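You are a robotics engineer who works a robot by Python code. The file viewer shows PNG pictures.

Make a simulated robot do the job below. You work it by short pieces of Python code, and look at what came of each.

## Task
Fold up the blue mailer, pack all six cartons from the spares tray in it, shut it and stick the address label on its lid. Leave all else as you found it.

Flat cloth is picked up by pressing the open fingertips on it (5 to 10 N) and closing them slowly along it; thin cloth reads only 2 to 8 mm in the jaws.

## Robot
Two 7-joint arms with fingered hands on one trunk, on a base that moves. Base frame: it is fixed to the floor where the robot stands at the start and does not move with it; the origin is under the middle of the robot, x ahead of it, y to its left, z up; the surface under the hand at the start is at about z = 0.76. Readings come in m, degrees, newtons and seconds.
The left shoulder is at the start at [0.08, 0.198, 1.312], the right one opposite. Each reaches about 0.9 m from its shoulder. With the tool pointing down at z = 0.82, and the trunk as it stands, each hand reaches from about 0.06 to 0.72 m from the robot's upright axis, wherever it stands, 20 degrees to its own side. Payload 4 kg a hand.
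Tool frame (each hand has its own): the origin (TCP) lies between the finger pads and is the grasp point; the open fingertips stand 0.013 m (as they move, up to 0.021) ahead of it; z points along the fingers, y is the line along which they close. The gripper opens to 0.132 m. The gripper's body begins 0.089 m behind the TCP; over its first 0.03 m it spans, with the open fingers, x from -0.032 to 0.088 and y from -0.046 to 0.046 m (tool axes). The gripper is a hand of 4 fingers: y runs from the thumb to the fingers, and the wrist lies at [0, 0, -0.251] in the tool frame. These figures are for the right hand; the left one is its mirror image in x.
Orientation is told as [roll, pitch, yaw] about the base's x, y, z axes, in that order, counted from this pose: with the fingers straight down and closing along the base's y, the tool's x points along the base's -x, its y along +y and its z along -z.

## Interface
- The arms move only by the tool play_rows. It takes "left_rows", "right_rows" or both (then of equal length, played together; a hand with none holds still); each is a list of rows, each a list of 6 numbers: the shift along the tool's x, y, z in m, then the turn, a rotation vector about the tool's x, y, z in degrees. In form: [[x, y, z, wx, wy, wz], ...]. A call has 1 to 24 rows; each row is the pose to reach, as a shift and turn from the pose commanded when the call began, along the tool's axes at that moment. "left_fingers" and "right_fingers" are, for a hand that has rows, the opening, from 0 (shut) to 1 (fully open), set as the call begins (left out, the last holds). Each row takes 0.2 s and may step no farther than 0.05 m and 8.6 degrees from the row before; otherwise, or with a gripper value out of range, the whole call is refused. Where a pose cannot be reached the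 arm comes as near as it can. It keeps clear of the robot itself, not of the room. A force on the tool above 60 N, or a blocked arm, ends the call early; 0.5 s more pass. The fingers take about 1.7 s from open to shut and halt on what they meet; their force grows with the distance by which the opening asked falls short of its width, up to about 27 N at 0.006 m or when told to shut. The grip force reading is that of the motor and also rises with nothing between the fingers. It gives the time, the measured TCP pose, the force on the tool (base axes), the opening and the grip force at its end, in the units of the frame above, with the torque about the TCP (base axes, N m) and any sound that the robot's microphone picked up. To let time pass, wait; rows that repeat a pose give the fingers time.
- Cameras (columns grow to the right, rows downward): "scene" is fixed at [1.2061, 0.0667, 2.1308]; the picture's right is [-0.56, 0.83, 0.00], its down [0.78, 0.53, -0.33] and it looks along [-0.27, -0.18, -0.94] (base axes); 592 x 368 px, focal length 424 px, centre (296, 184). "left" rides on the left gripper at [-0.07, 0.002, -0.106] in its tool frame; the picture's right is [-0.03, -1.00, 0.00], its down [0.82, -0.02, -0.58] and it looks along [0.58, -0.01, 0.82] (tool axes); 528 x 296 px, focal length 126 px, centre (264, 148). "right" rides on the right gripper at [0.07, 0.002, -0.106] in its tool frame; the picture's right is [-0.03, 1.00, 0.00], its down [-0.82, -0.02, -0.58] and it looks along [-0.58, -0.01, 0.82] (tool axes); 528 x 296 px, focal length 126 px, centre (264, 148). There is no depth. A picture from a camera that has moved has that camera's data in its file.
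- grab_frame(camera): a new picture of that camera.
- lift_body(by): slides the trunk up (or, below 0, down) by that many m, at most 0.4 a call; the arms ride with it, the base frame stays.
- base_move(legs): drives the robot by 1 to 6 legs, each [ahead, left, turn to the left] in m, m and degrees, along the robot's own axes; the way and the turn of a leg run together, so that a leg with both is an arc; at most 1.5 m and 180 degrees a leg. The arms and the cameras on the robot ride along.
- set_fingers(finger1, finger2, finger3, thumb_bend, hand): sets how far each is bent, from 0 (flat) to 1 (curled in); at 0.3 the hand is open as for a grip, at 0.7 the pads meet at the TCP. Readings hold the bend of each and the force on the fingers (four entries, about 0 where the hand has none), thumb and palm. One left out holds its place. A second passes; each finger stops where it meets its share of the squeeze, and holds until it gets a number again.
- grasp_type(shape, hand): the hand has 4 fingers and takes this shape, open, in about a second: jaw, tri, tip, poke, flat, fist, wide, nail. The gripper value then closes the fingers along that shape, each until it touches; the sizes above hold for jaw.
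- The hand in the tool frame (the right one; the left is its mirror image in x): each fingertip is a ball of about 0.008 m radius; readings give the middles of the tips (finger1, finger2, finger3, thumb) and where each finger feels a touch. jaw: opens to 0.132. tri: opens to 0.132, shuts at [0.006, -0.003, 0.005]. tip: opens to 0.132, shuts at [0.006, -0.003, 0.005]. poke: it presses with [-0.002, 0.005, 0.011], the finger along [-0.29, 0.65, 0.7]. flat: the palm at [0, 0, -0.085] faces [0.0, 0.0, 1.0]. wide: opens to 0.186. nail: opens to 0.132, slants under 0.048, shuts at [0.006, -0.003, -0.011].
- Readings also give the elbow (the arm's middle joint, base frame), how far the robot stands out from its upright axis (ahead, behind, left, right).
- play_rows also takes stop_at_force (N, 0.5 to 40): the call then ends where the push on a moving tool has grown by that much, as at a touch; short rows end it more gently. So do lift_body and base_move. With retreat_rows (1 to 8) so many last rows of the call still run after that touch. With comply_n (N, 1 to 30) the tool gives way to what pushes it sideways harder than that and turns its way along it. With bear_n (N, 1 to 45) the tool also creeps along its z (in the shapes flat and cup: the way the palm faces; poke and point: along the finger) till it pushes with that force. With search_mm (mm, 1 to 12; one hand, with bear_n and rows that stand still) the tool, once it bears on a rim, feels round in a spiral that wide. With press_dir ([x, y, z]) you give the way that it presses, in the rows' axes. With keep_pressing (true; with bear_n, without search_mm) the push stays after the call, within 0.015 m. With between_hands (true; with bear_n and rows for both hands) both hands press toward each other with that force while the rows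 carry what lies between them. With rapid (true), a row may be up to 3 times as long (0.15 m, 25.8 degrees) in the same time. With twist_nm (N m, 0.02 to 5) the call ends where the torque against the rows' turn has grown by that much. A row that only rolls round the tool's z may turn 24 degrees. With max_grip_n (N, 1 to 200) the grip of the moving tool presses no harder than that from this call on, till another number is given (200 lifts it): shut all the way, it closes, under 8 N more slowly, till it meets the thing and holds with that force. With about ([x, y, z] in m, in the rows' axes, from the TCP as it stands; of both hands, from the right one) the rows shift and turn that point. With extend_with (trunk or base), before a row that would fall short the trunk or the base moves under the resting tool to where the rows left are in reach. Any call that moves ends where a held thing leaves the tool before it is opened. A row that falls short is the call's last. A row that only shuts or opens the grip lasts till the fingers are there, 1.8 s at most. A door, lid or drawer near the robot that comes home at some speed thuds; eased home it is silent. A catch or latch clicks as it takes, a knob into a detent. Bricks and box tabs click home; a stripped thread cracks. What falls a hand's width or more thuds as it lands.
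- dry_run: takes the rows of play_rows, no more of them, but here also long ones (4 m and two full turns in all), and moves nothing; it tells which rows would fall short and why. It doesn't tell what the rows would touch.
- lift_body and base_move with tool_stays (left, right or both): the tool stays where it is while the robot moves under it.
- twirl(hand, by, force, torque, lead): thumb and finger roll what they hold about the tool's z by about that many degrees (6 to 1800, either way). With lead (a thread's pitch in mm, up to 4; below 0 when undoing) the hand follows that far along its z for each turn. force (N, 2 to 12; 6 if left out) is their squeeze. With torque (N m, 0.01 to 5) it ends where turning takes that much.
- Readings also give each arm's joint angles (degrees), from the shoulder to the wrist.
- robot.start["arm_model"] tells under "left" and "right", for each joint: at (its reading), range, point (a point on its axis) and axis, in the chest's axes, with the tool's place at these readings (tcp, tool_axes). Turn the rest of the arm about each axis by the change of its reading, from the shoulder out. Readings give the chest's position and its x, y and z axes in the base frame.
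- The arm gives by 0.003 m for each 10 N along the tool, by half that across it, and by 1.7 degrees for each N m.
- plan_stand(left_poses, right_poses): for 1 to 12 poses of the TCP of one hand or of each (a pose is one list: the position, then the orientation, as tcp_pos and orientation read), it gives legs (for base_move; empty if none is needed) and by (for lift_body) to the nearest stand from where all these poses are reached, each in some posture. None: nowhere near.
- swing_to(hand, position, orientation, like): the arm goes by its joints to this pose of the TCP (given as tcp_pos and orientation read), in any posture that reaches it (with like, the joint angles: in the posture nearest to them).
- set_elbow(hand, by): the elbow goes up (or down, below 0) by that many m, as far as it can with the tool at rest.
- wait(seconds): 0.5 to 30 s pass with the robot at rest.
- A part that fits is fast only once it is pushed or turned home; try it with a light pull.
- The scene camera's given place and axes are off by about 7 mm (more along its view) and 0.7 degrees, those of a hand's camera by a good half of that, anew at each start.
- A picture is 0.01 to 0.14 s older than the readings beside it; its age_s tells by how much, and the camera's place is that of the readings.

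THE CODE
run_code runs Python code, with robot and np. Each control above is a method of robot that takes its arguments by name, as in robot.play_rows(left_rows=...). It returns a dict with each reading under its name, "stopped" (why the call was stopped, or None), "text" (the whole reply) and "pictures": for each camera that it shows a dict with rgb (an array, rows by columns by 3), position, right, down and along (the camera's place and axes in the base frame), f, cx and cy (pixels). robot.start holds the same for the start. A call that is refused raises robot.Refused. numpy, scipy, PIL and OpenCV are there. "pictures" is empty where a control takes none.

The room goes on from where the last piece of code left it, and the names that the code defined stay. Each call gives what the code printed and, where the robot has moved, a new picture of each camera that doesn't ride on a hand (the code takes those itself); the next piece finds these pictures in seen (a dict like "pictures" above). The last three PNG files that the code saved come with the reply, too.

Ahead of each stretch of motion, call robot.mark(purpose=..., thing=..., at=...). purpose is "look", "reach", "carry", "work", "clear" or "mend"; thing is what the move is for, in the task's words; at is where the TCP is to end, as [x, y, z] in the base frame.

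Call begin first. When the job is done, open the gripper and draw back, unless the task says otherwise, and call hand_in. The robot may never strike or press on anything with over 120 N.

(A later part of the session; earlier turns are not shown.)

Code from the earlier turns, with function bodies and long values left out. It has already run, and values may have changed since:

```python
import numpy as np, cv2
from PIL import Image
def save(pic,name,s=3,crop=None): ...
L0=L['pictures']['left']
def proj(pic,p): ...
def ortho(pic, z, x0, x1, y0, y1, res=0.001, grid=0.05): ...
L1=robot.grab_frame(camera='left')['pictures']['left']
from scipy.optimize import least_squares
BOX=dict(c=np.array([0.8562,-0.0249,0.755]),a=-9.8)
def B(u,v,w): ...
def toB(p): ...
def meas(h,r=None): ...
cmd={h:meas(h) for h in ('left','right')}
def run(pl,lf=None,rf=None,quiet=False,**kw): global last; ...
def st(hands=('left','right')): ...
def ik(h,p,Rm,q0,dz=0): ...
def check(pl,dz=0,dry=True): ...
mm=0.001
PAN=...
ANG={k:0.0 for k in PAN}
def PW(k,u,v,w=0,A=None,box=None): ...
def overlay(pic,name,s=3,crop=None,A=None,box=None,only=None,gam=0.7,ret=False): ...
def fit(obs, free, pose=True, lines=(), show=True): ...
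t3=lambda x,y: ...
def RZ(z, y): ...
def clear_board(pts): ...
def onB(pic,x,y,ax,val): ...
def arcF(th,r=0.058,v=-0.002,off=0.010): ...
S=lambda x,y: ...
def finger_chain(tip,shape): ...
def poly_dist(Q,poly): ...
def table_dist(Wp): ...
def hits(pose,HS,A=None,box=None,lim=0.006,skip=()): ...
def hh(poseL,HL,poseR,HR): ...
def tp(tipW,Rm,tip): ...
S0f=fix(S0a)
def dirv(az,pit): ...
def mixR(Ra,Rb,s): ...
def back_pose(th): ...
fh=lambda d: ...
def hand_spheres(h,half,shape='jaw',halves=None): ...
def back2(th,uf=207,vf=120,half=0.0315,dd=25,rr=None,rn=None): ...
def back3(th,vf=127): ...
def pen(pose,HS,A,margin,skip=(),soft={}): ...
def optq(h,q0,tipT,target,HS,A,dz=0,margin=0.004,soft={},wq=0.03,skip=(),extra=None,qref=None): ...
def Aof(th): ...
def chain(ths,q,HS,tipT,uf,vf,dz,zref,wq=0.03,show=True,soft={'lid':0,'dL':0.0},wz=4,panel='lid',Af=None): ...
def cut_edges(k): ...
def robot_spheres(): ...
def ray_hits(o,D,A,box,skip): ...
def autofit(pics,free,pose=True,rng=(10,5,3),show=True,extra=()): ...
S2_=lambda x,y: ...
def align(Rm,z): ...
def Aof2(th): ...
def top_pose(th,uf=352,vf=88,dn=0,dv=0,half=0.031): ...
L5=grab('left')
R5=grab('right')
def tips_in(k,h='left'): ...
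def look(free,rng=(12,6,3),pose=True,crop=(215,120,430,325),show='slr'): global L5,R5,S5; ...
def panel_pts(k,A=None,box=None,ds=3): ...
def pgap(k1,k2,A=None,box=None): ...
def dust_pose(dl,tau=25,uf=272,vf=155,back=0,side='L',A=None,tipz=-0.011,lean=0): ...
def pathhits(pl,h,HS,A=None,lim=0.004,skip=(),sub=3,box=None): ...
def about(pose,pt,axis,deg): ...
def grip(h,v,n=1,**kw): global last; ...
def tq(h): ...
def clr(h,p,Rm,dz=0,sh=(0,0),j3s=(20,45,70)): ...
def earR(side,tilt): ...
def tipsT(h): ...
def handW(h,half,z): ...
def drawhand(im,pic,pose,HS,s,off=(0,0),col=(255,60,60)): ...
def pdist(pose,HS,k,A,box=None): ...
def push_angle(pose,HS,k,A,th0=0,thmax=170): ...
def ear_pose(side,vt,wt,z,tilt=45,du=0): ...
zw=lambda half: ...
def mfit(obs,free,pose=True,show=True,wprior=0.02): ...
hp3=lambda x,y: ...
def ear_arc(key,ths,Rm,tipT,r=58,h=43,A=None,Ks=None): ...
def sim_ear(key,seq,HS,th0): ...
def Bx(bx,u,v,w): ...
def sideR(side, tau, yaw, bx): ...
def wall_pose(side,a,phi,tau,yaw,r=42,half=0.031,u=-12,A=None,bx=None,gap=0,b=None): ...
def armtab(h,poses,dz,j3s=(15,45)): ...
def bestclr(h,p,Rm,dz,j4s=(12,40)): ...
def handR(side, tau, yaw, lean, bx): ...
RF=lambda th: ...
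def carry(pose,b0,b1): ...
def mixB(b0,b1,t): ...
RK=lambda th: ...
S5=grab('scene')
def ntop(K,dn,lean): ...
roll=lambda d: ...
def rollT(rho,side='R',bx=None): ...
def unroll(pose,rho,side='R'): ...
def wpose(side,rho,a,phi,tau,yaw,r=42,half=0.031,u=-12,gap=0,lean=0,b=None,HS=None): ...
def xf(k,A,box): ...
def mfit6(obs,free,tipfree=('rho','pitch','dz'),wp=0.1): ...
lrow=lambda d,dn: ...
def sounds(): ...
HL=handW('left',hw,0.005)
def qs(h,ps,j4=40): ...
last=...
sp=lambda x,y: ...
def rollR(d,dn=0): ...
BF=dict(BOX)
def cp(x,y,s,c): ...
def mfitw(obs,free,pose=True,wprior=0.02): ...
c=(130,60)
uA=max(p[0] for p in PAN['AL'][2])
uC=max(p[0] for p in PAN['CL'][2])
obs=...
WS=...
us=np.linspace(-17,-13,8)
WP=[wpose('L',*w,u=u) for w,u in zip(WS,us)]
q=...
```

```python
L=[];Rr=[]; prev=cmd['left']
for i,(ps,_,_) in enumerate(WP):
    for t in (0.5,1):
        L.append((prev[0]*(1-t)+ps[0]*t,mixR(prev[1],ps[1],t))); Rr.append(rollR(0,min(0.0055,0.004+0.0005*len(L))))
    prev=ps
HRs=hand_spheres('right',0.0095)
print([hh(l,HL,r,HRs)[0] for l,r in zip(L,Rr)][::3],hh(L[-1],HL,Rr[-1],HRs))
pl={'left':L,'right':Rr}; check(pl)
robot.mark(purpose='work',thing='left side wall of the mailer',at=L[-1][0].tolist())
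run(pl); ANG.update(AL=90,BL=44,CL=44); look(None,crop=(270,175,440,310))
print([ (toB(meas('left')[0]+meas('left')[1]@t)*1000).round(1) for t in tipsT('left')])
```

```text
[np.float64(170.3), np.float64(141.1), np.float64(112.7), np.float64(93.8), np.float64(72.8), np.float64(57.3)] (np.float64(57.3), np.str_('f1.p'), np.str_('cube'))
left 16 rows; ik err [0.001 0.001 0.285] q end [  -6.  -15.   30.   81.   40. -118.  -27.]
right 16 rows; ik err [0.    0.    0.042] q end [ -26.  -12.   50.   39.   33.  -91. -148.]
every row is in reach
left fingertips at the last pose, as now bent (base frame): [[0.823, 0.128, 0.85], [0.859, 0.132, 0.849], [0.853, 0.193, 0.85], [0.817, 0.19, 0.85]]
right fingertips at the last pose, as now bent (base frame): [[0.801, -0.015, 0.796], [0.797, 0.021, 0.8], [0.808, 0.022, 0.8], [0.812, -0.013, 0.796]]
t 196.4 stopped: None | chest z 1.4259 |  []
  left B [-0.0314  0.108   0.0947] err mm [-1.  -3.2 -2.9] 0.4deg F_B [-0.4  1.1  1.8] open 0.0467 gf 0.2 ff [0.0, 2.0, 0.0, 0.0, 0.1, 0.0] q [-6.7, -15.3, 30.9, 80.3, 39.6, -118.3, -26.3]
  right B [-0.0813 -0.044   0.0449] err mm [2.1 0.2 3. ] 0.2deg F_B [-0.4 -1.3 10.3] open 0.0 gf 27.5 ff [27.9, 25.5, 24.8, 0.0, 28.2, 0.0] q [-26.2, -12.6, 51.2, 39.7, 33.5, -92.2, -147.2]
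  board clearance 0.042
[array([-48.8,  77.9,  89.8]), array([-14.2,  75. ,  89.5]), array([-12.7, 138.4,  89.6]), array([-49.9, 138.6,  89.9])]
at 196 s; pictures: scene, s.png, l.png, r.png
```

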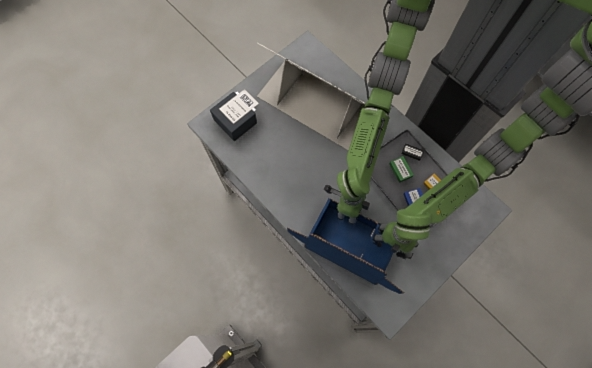

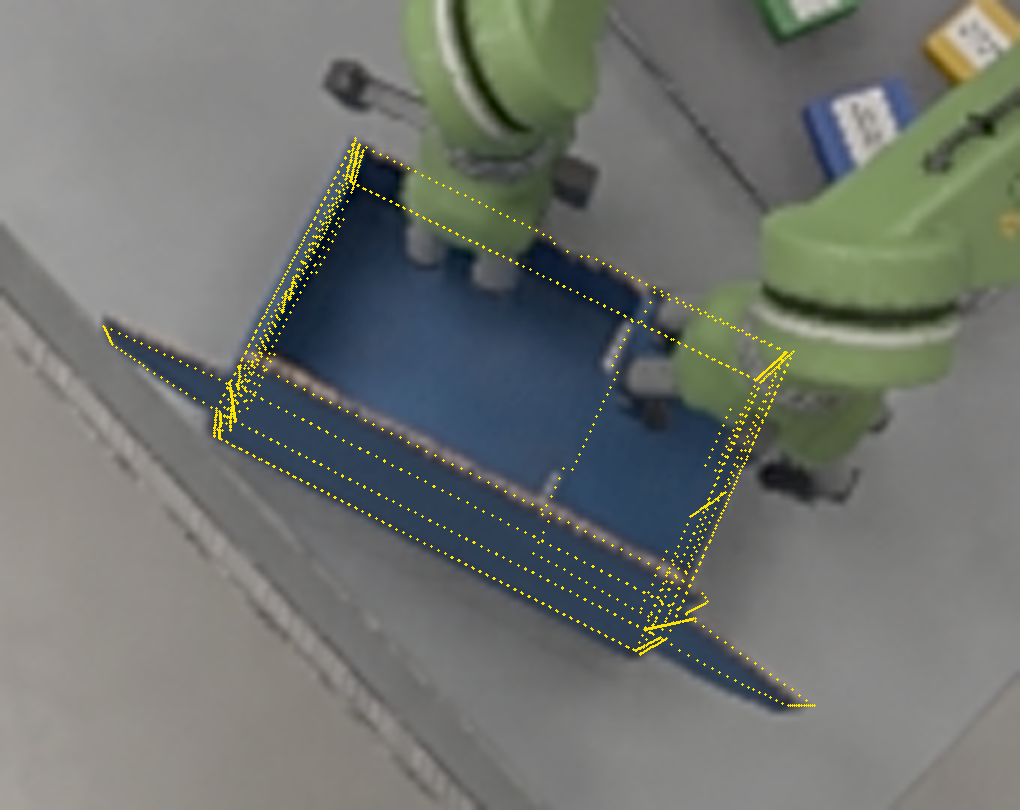

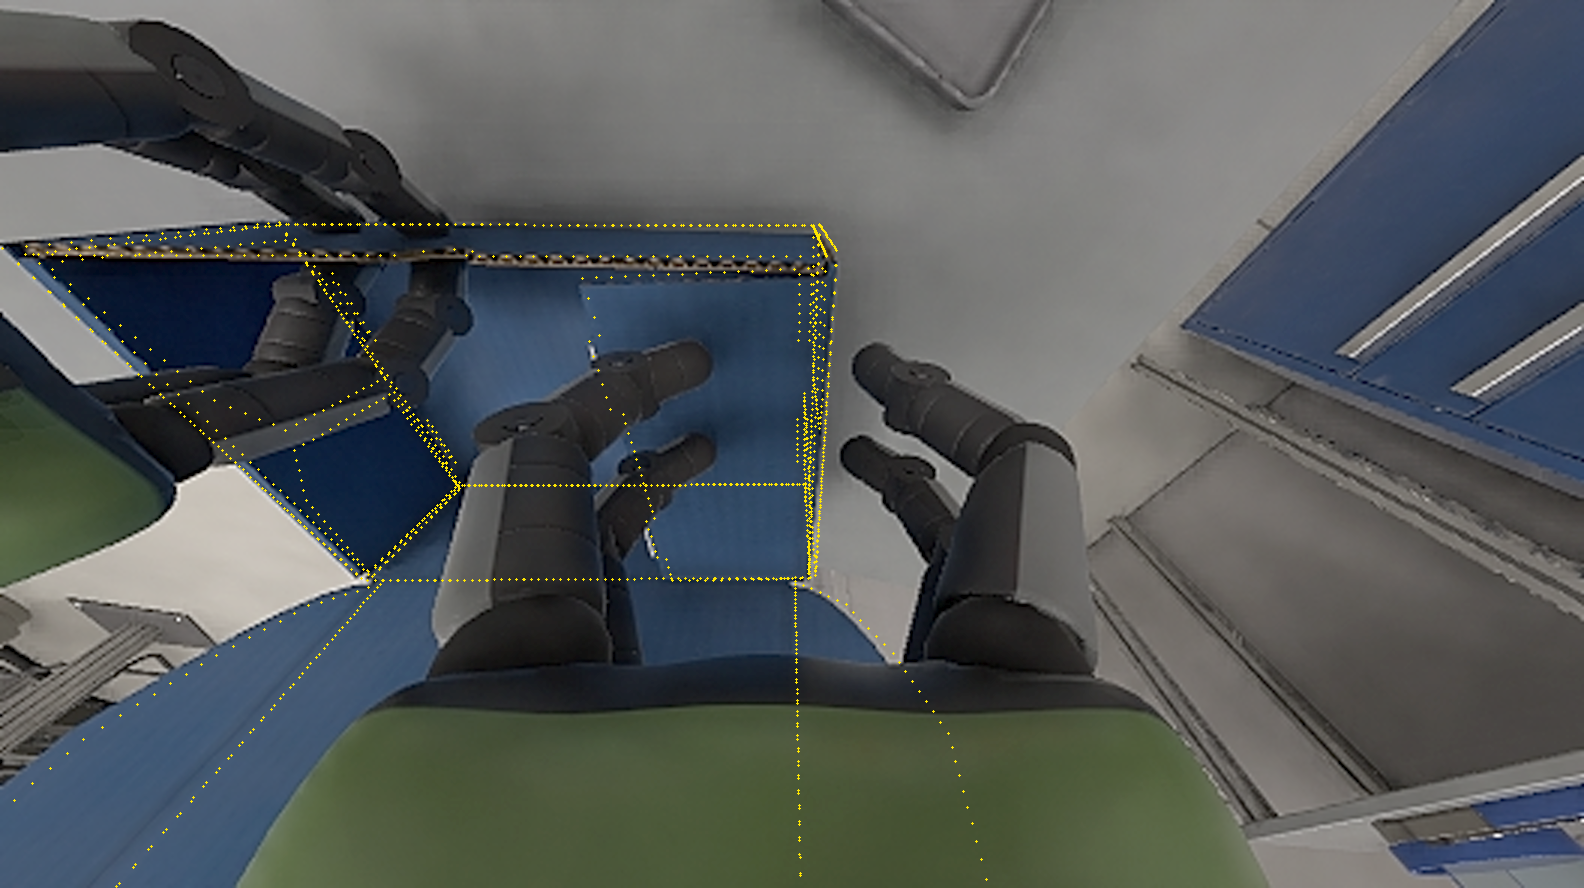

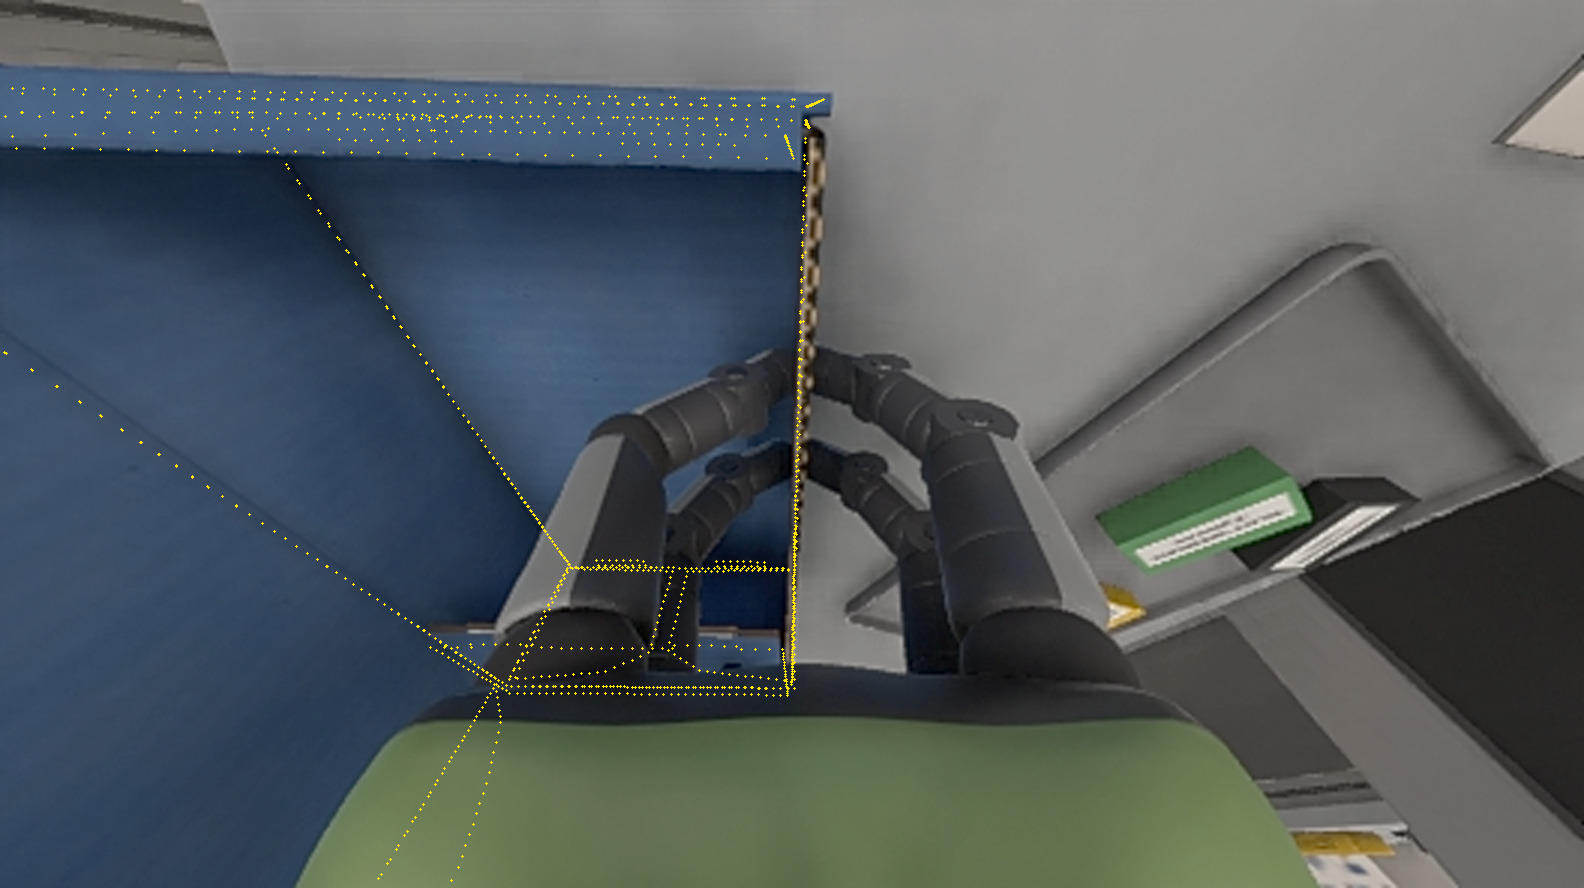

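```python
Rv=sideR('L',0,0,BOX); od,ow=0.0018,0.002
L=[(B(-0.031,d+od,w+ow),Rv) for d,w in ((.1102,.086),(.1108,.076),(.1115,.066),(.113,.058),(.114,.053))]
robot.mark(purpose='work',thing='left side wall of the mailer',at=L[-1][0].tolist())
run({'left':L}); st(('right',)); ANG.update(BL=72,CL=72); look(None,crop=(270,175,440,310),show='lr')
print([ (toB(meas('left')[0]+meas('left')[1]@t)*1000).round(1) for t in tipsT('left')])
```

```text
t 197.9 stopped: None | chest z 1.426 |  []
  left B [-0.0328  0.1129  0.0518] err mm [-1.8 -2.9 -3.2] 0.6deg F_B [-0.2 -1.8  3.1] open 0.0465 gf 0.0 ff [1.4, 1.9, 0.0, 0.0, 0.1, 0.0] q [-6.0, -12.5, 25.5, 75.9, 34.5, -108.5, -31.3]
t 197.9 stopped: None | chest z 1.426 |  []
  right B [-0.0813 -0.044   0.0449] err mm [2.1 0.2 3. ] 0.3deg F_B [ 0.1 -1.  10. ] open 0.0 gf 27.3 ff [28.4, 25.1, 24.3, 0.0, 28.5, 0.0] q [-26.2, -12.6, 51.2, 39.7, 33.5, -92.2, -147.2]
  board clearance 0.042
[array([-49.8,  82.5,  47. ]), array([-15.4,  81. ,  47.3]), array([-14.5, 143.5,  46.6]), array([-51.7, 143.2,  47.1])]
at 198 s; pictures: scene, l.png, r.png
```

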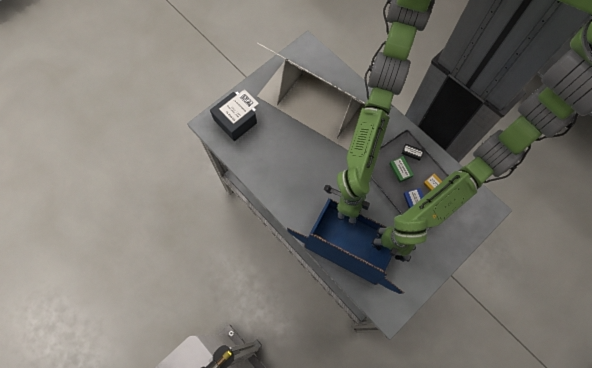

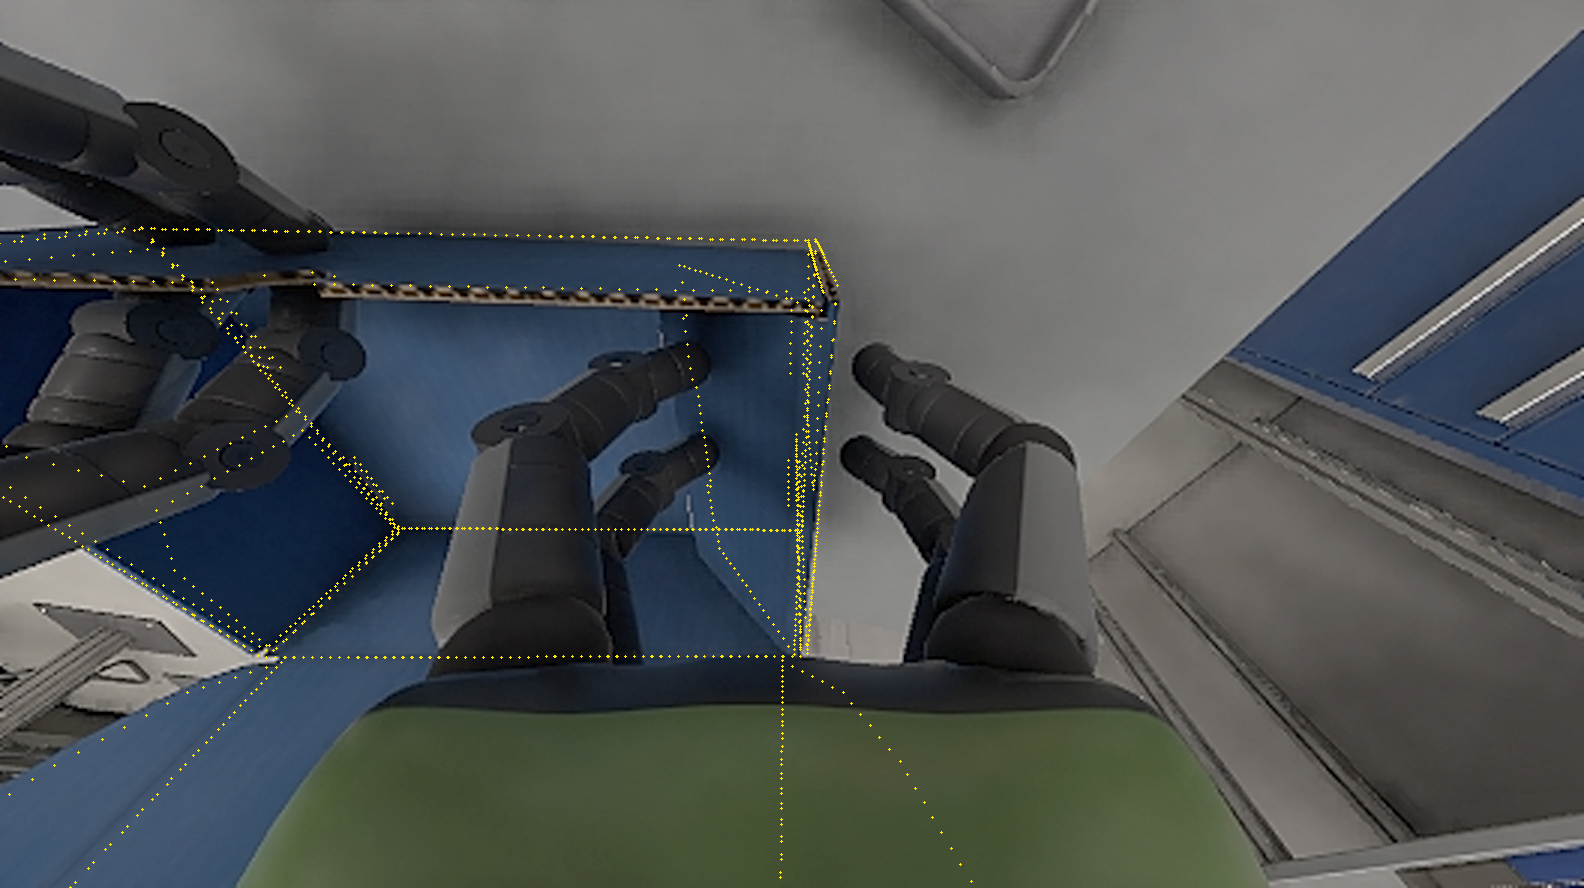

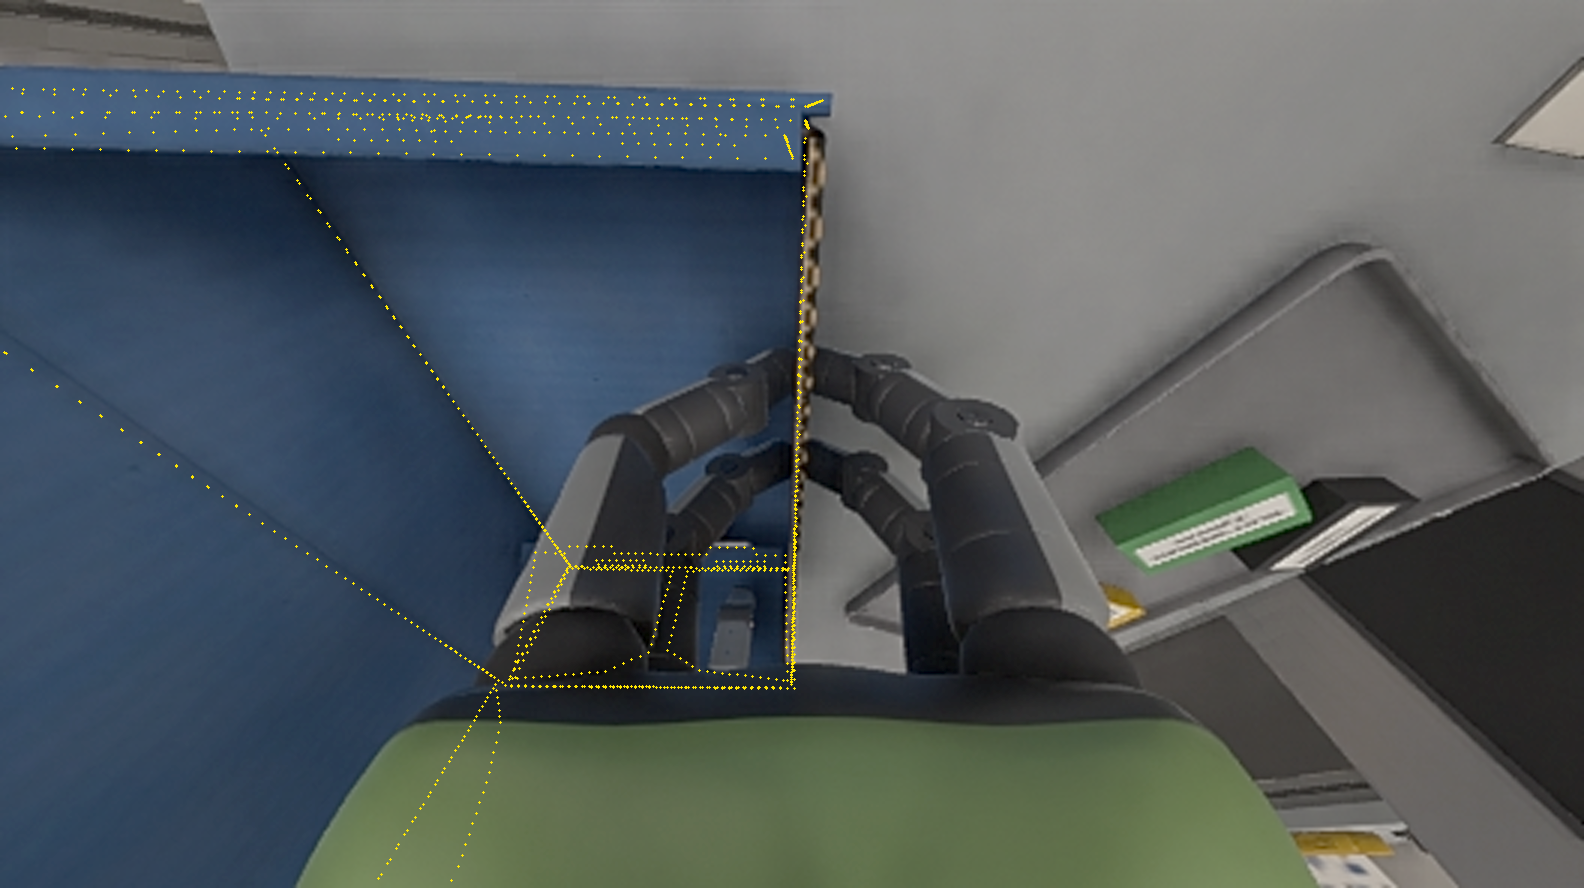

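```python
od=0.003
L=[(B(-0.031,d+od,w+ow),Rv) for d,w in ((.1135,.0505),(.117,.046),(.1205,.0425),(.122,.041))]
L+= [L[-1]]*6
robot.mark(purpose='work',thing='left side wall of the mailer',at=L[-1][0].tolist())
run({'left':L},lf=0,max_grip_n=200); st(('right',)); print(last['text'][:300]); ANG.update(BL=90,CL=90); look(None,crop=(270,175,440,310),show='l')
```

```text
t 200.3 stopped: None | chest z 1.426 |  []
  left B [-0.0346  0.1266  0.0399] err mm [-3.6  1.6 -3.1] 0.9deg F_B [1.1 5.3 0. ] open 0.0162 gf 27.3 ff [14.4, 14.5, 19.6, 0.0, 16.5, 0.0] q [-4.4, -12.2, 23.9, 75.1, 32.9, -105.8, -34.1]
t 200.3 stopped: None | chest z 1.426 |  []
  right B [-0.0814 -0.0441  0.0448] err mm [2.1 0.1 2.9] 0.2deg F_B [-2.9 -3.3 11.2] open 0.0 gf 26.9 ff [28.7, 25.4, 24.2, 0.0, 28.1, 0.0] q [-26.2, -12.7, 51.2, 39.8, 33.5, -92.3, -147.2]
  board clearance 0.042
time_s: 200.3
left_tcp_pos: [0.8342, 0.1783, 0.8014]
left_orientation: [-0.8, -0.4, -173.6]
left_wrist_force: [0.5, 5.4, 0.0]
left_mean force: [0.53, -0.16, 2.22]
left_ft_torque: [0.02, -0.08, 0.07]
left_opening: 0.0162
left_grasp_force: 27.3
left_shape: wide
left_bend: [0.61, 0.6, 0.72, 0.69]
left_
at 200 s; pictures: scene, l.png
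```

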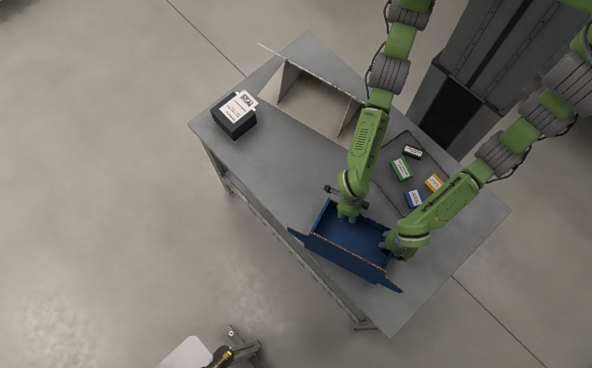

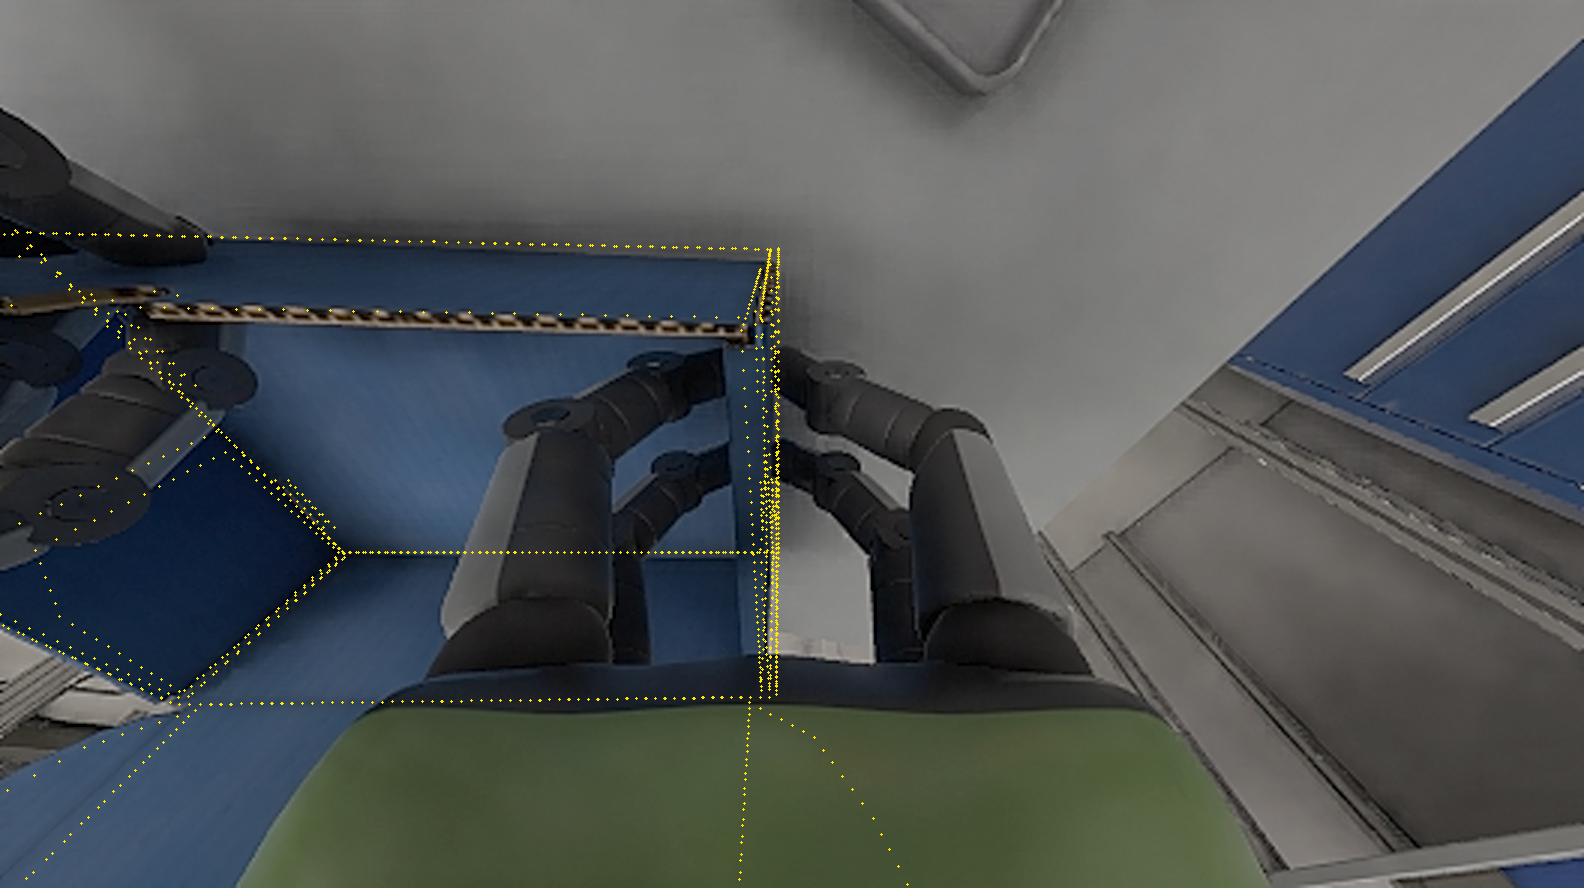

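```python
print([ (toB(meas('left')[0]+meas('left')[1]@t)*1000).round(1) for t in tipsT('left')])
L=[(B(-0.0305,0.1275,0.043),Rv)]*4
run({'left':L}); st(('right',)); sounds(); print([ (toB(meas('left')[0]+meas('left')[1]@t)*1000).round(1) for t in tipsT('left')]); look(None,crop=(270,175,440,310),show='lr')
```

```text
[array([-52.7, 102.2,  36.1]), array([-15.8, 101.9,  36.4]), array([-16.9, 131.7,  36. ]), array([-53. , 132.3,  37.5])]
t 201.4 stopped: None | chest z 1.426 |  []
  left B [-0.0351  0.1292  0.0373] err mm [-4.6  1.7 -5.7] 1.0deg F_B [1.9 6.5 1.4] open 0.0121 gf 27.3 ff [15.9, 15.1, 21.8, 0.0, 16.0, 0.0] q [-4.1, -12.4, 23.8, 75.1, 32.6, -105.5, -34.5]
t 201.4 stopped: None | chest z 1.426 |  []
  right B [-0.0803 -0.0451  0.044 ] err mm [ 3.2 -0.8  2.1] 0.2deg F_B [ 0.1 -5.2 10.2] open 0.0 gf 27.1 ff [28.5, 25.3, 24.6, 0.0, 28.2, 0.1] q [-26.1, -12.8, 51.3, 39.9, 33.5, -92.3, -147.2]
  board clearance 0.042
[array([-53.3, 112.2,  34.9]), array([-15.9, 111. ,  35.3]), array([-17.1, 130.7,  35.2]), array([-54.1, 131.3,  37. ])]
at 201 s; pictures: scene, l.png, r.png
```

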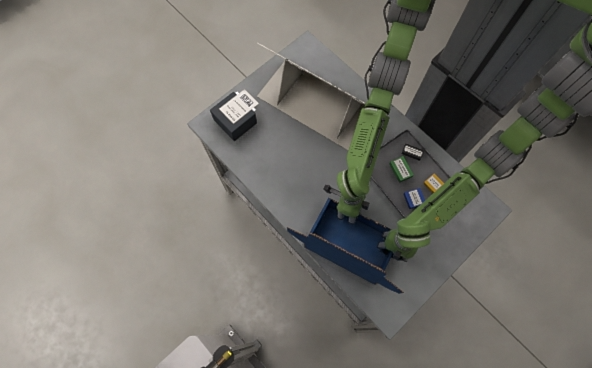

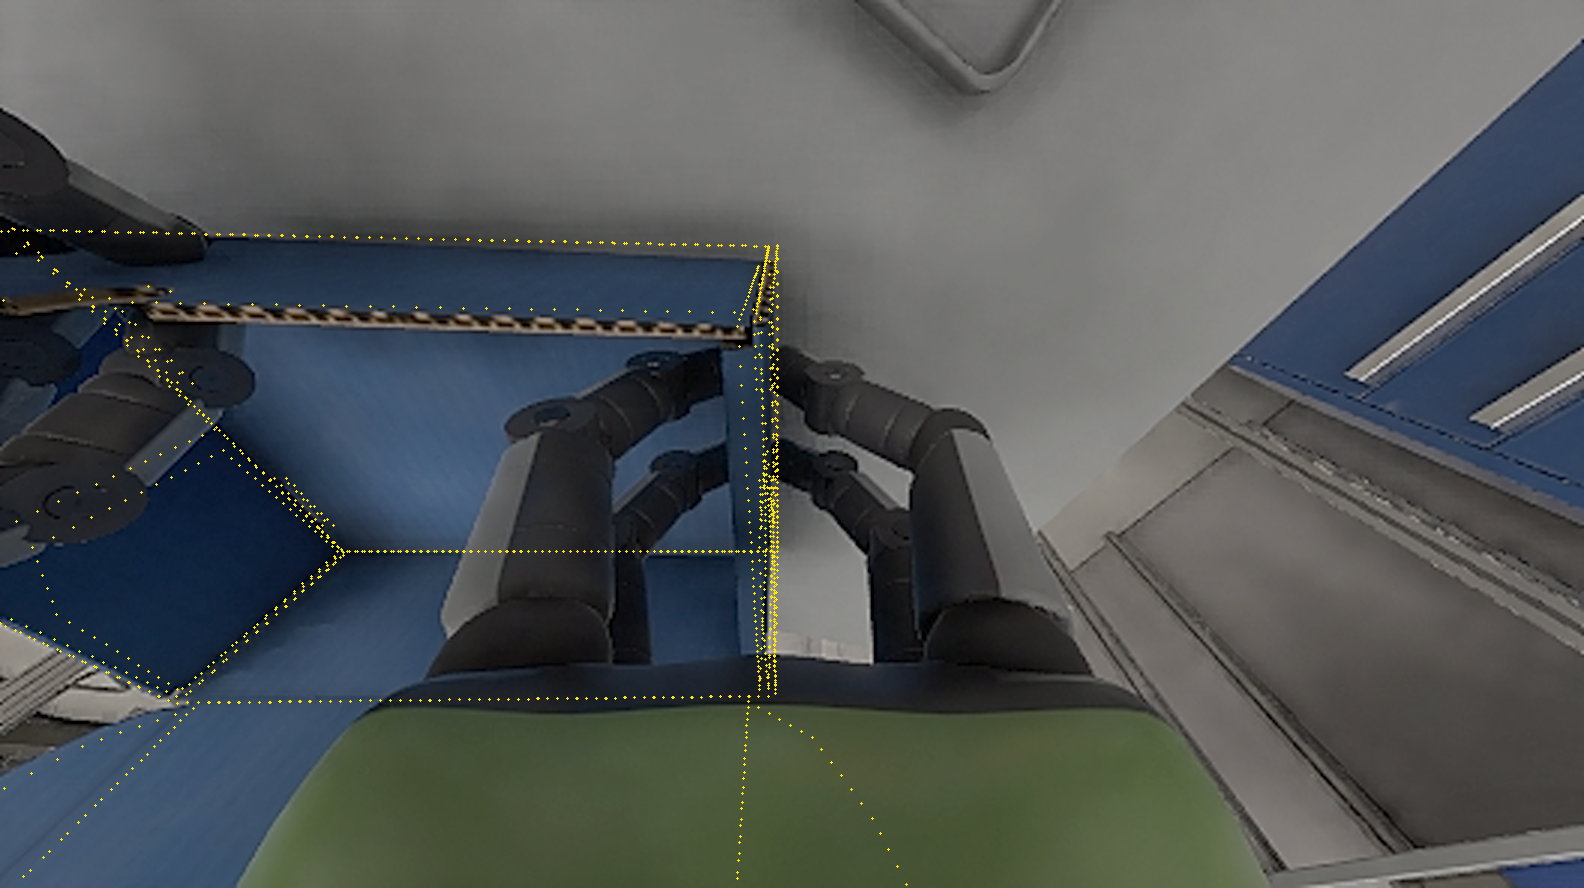

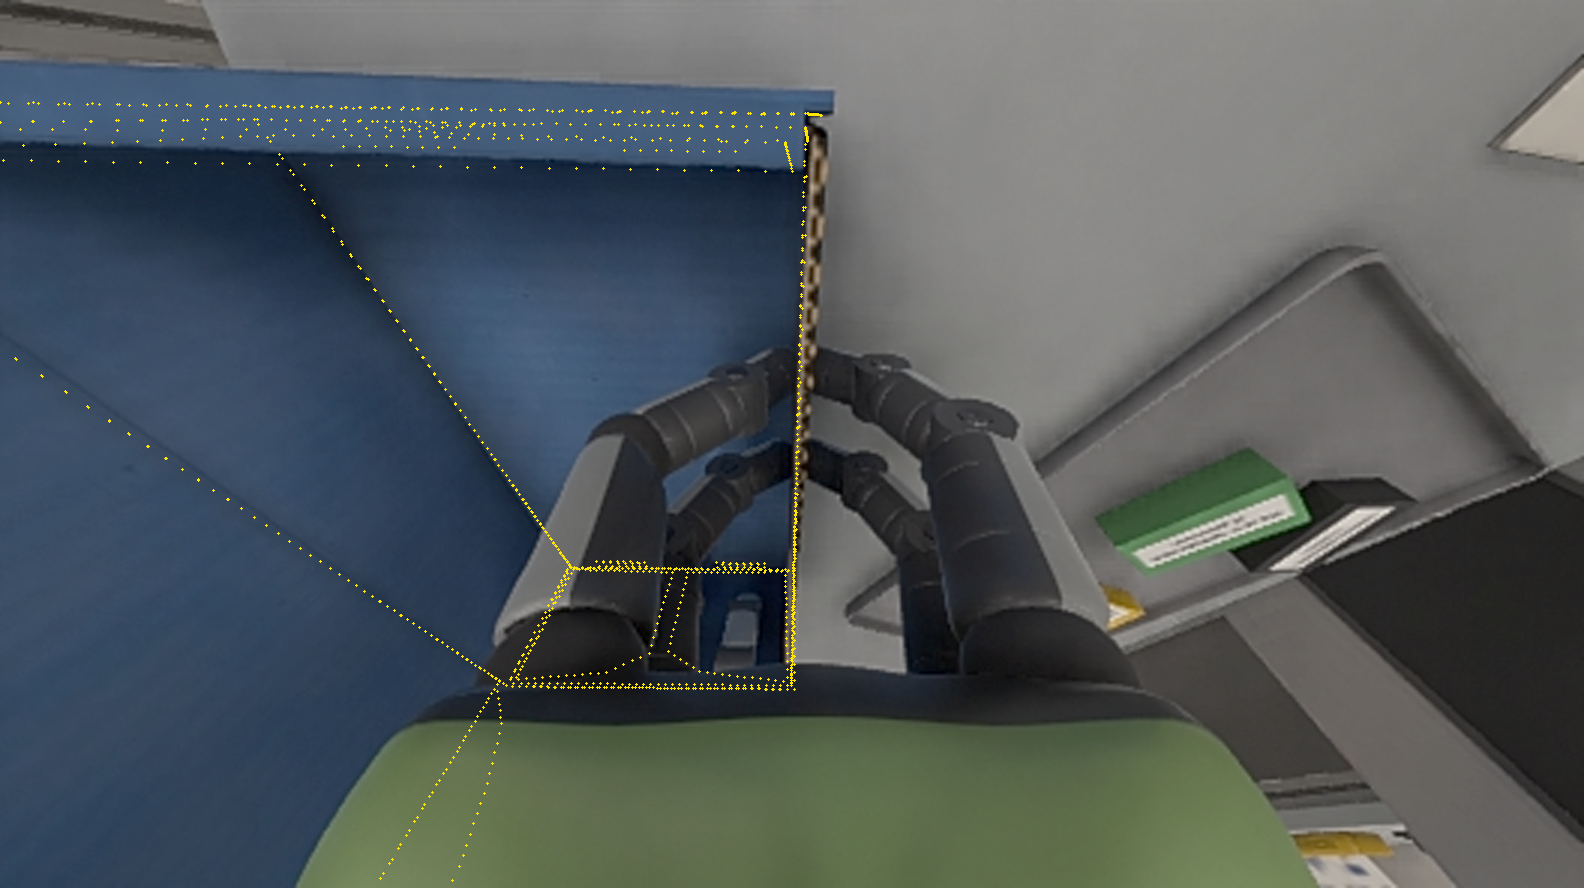

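```python
print(last['text'][-400:])
robot.mark(purpose='clear',thing='left side wall of the mailer',at=B(-0.031,0.125,0.046).tolist())
L=[(B(-0.031,0.126,0.044),Rv)]+[(B(-0.031,0.125,0.046),Rv)]*3
run({'left':L},lf=0.036/0.186); st(('right',)); sounds(); print(last['text'][:200]); print([ (toB(meas('left')[0]+meas('left')[1]@t)*1000).round(1) for t in tipsT('left')]); look(None,crop=(270,175,440,310),show='lr')
```

```text
.8, 51.3, 39.9, 33.5, -92.3, -147.2]
right_elbow: [0.5275, -0.0996, 1.1572]
left joints allow a turn about the tool's z of: [130.0, -210.0]
trunk travel left (down, up): [-0.839, 0.001]
robot x, y, heading: [0.3941, 0.0876, -11.5]
stands out: [0.49, 0.275, 0.275, 0.289]
chest position: [0.3975, 0.0887, 1.426]
chest axes: [[0.9796, -0.2008, -0.0009], [0.2008, 0.9796, -0.0006], [0.001, 0.0004, 1.0]]
t 203.4 stopped: None | chest z 1.4273 |  ['heard: click, click, click, click']
  left B [-0.0343  0.1235  0.0425] err mm [-3.3 -1.5 -3.5] 0.8deg F_B [ 0.  -0.6 -0.4] open 0.0388 gf 0.0 ff [0.1, 0.1, 0.0, 0.0, 0.1, 0.0] q [-4.5, -12.5, 24.4, 75.4, 33.3, -106.4, -33.8]
t 203.4 stopped: None | chest z 1.4273 |  ['heard: click, click, click, click']
  right B [-0.0803 -0.0451  0.044 ] err mm [ 3.2 -0.8  2.1] 0.2deg F_B [-0.3 -4.  10.1] open 0.0 gf 27.1 ff [29.1, 24.9, 24.6, 0.1, 29.0, 0.0] q [-26.1, -12.7, 51.2, 39.8, 33.5, -92.2, -147.2]
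  board clearance 0.042
time_s: 203.4
left_tcp_pos: [0.8348, 0.1753, 0.804]
left_orientation: [-0.7, -0.3, -173.8]
left_wrist_force: [0.1, -0.6, -0.4]
left_mean force: [-0.08, 0.91, -0.46]
left_ft_torque: [-0.05, 0.0, -0.01]
[array([-52.6,  96.4,  37.4]), array([-16.2,  98.1,  36.8]), array([-15.9, 149.8,  38.2]), array([-52.1, 149.9,  38.3])]
at 203 s; pictures: scene, l.png, r.png
```

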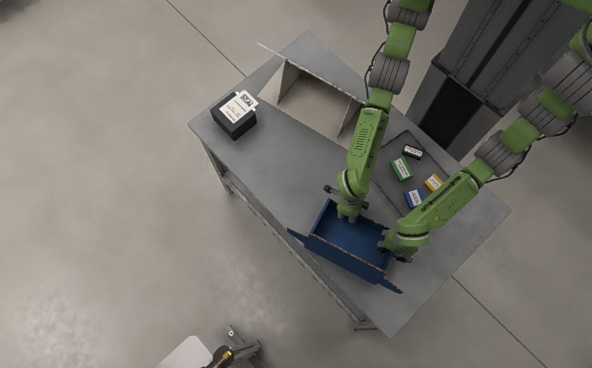

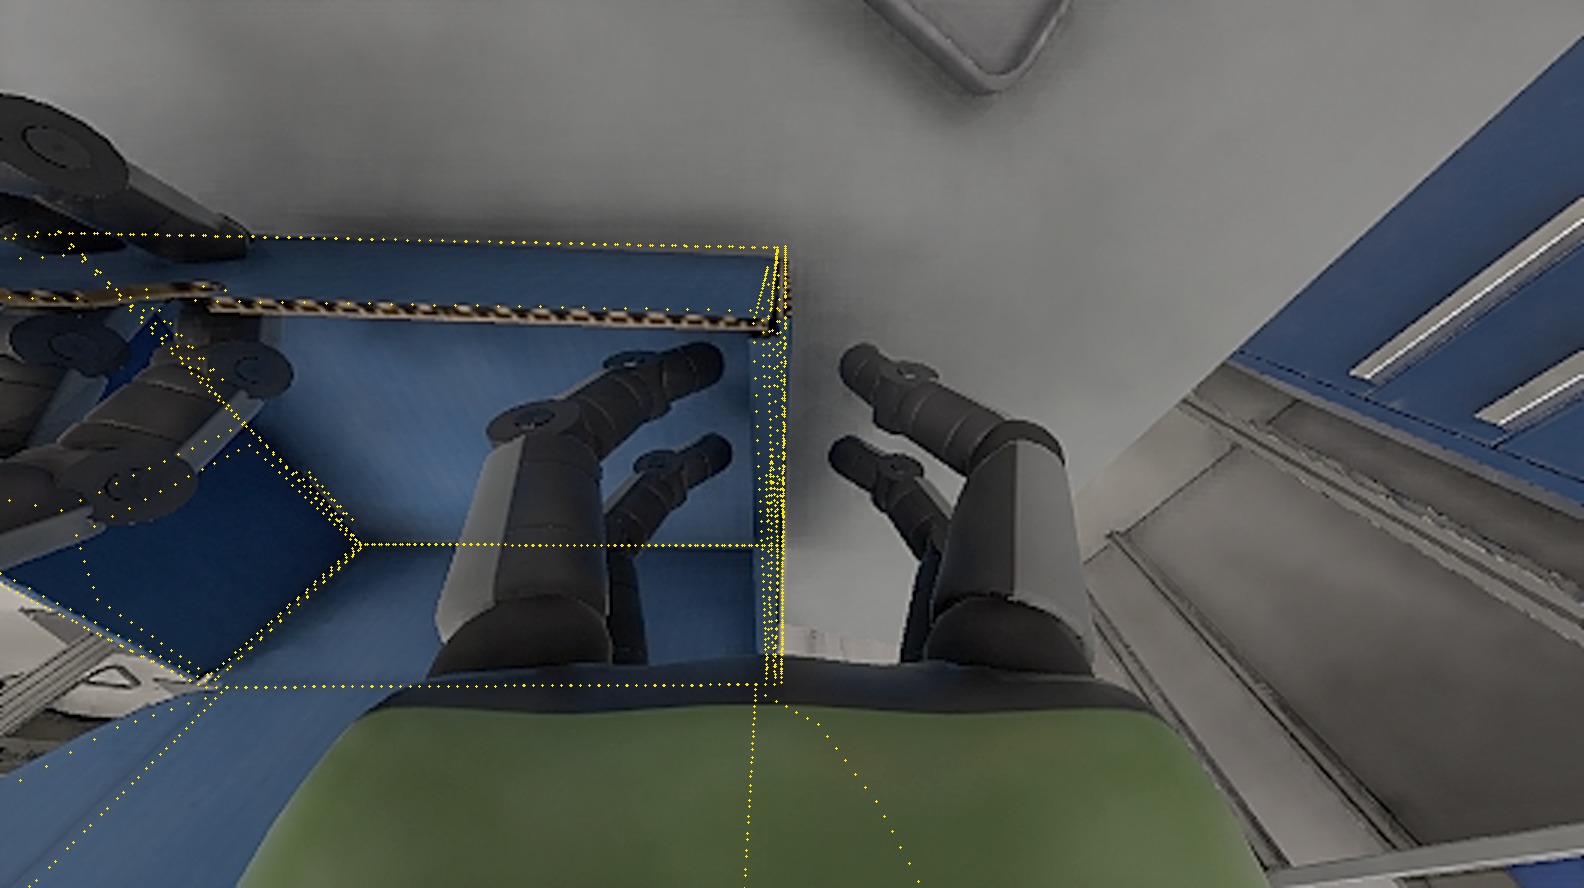

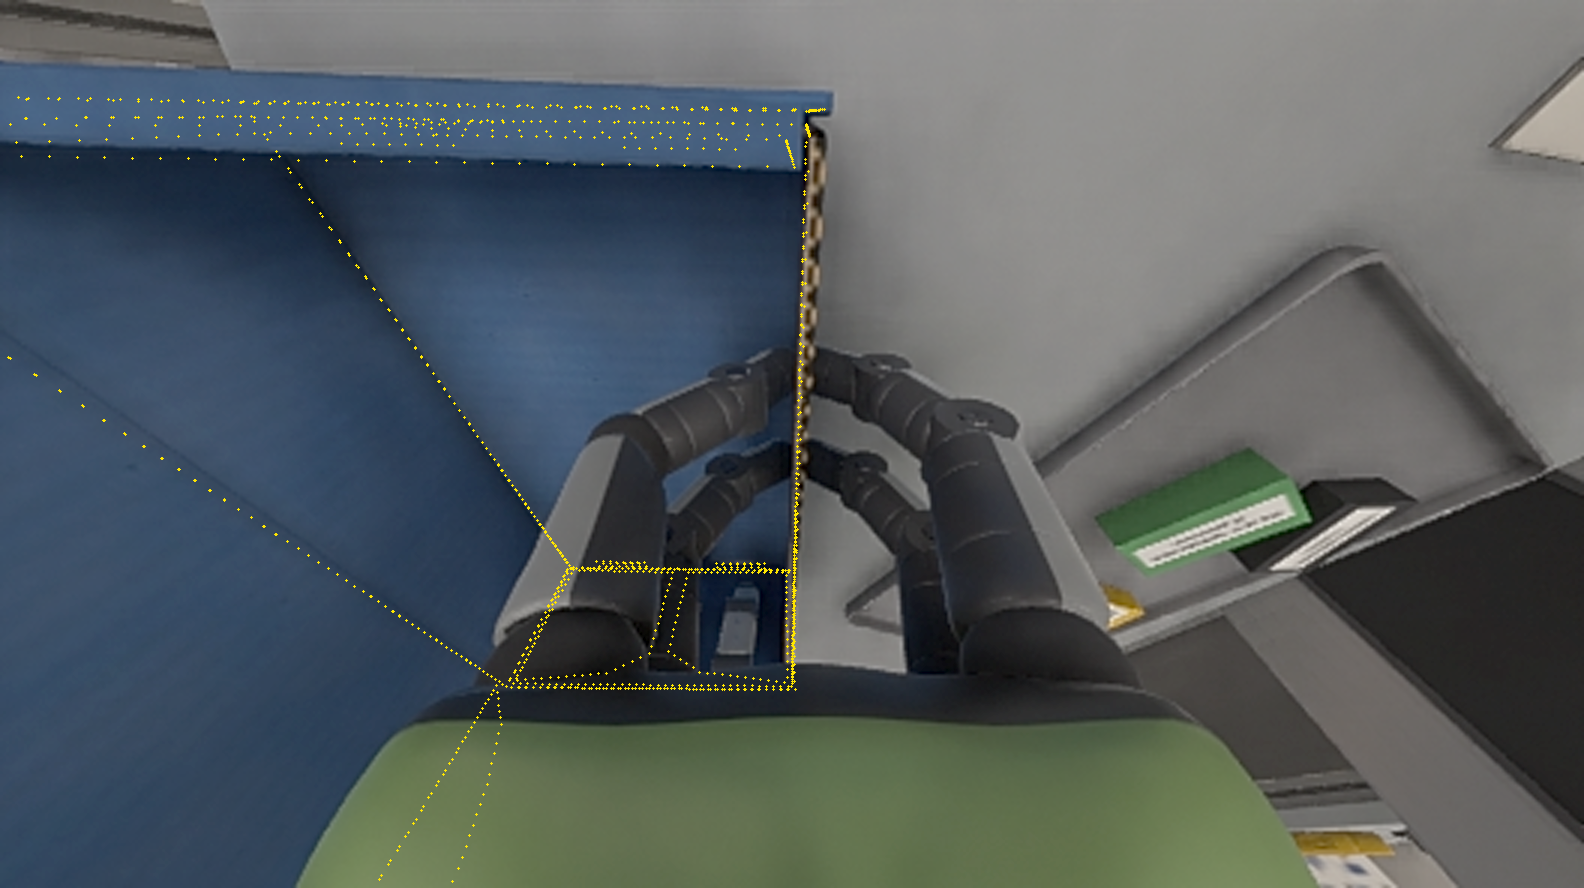

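```python
im1=ortho(S0f,0.79,0.42,0.72,-0.03,0.35,res=0.0004)
Image.fromarray(im1).save('a.png')
save(L0,'b.png',3); save(L1,'c.png',3)
```

```text
at 203 s; pictures: a.png, b.png, c.png
```

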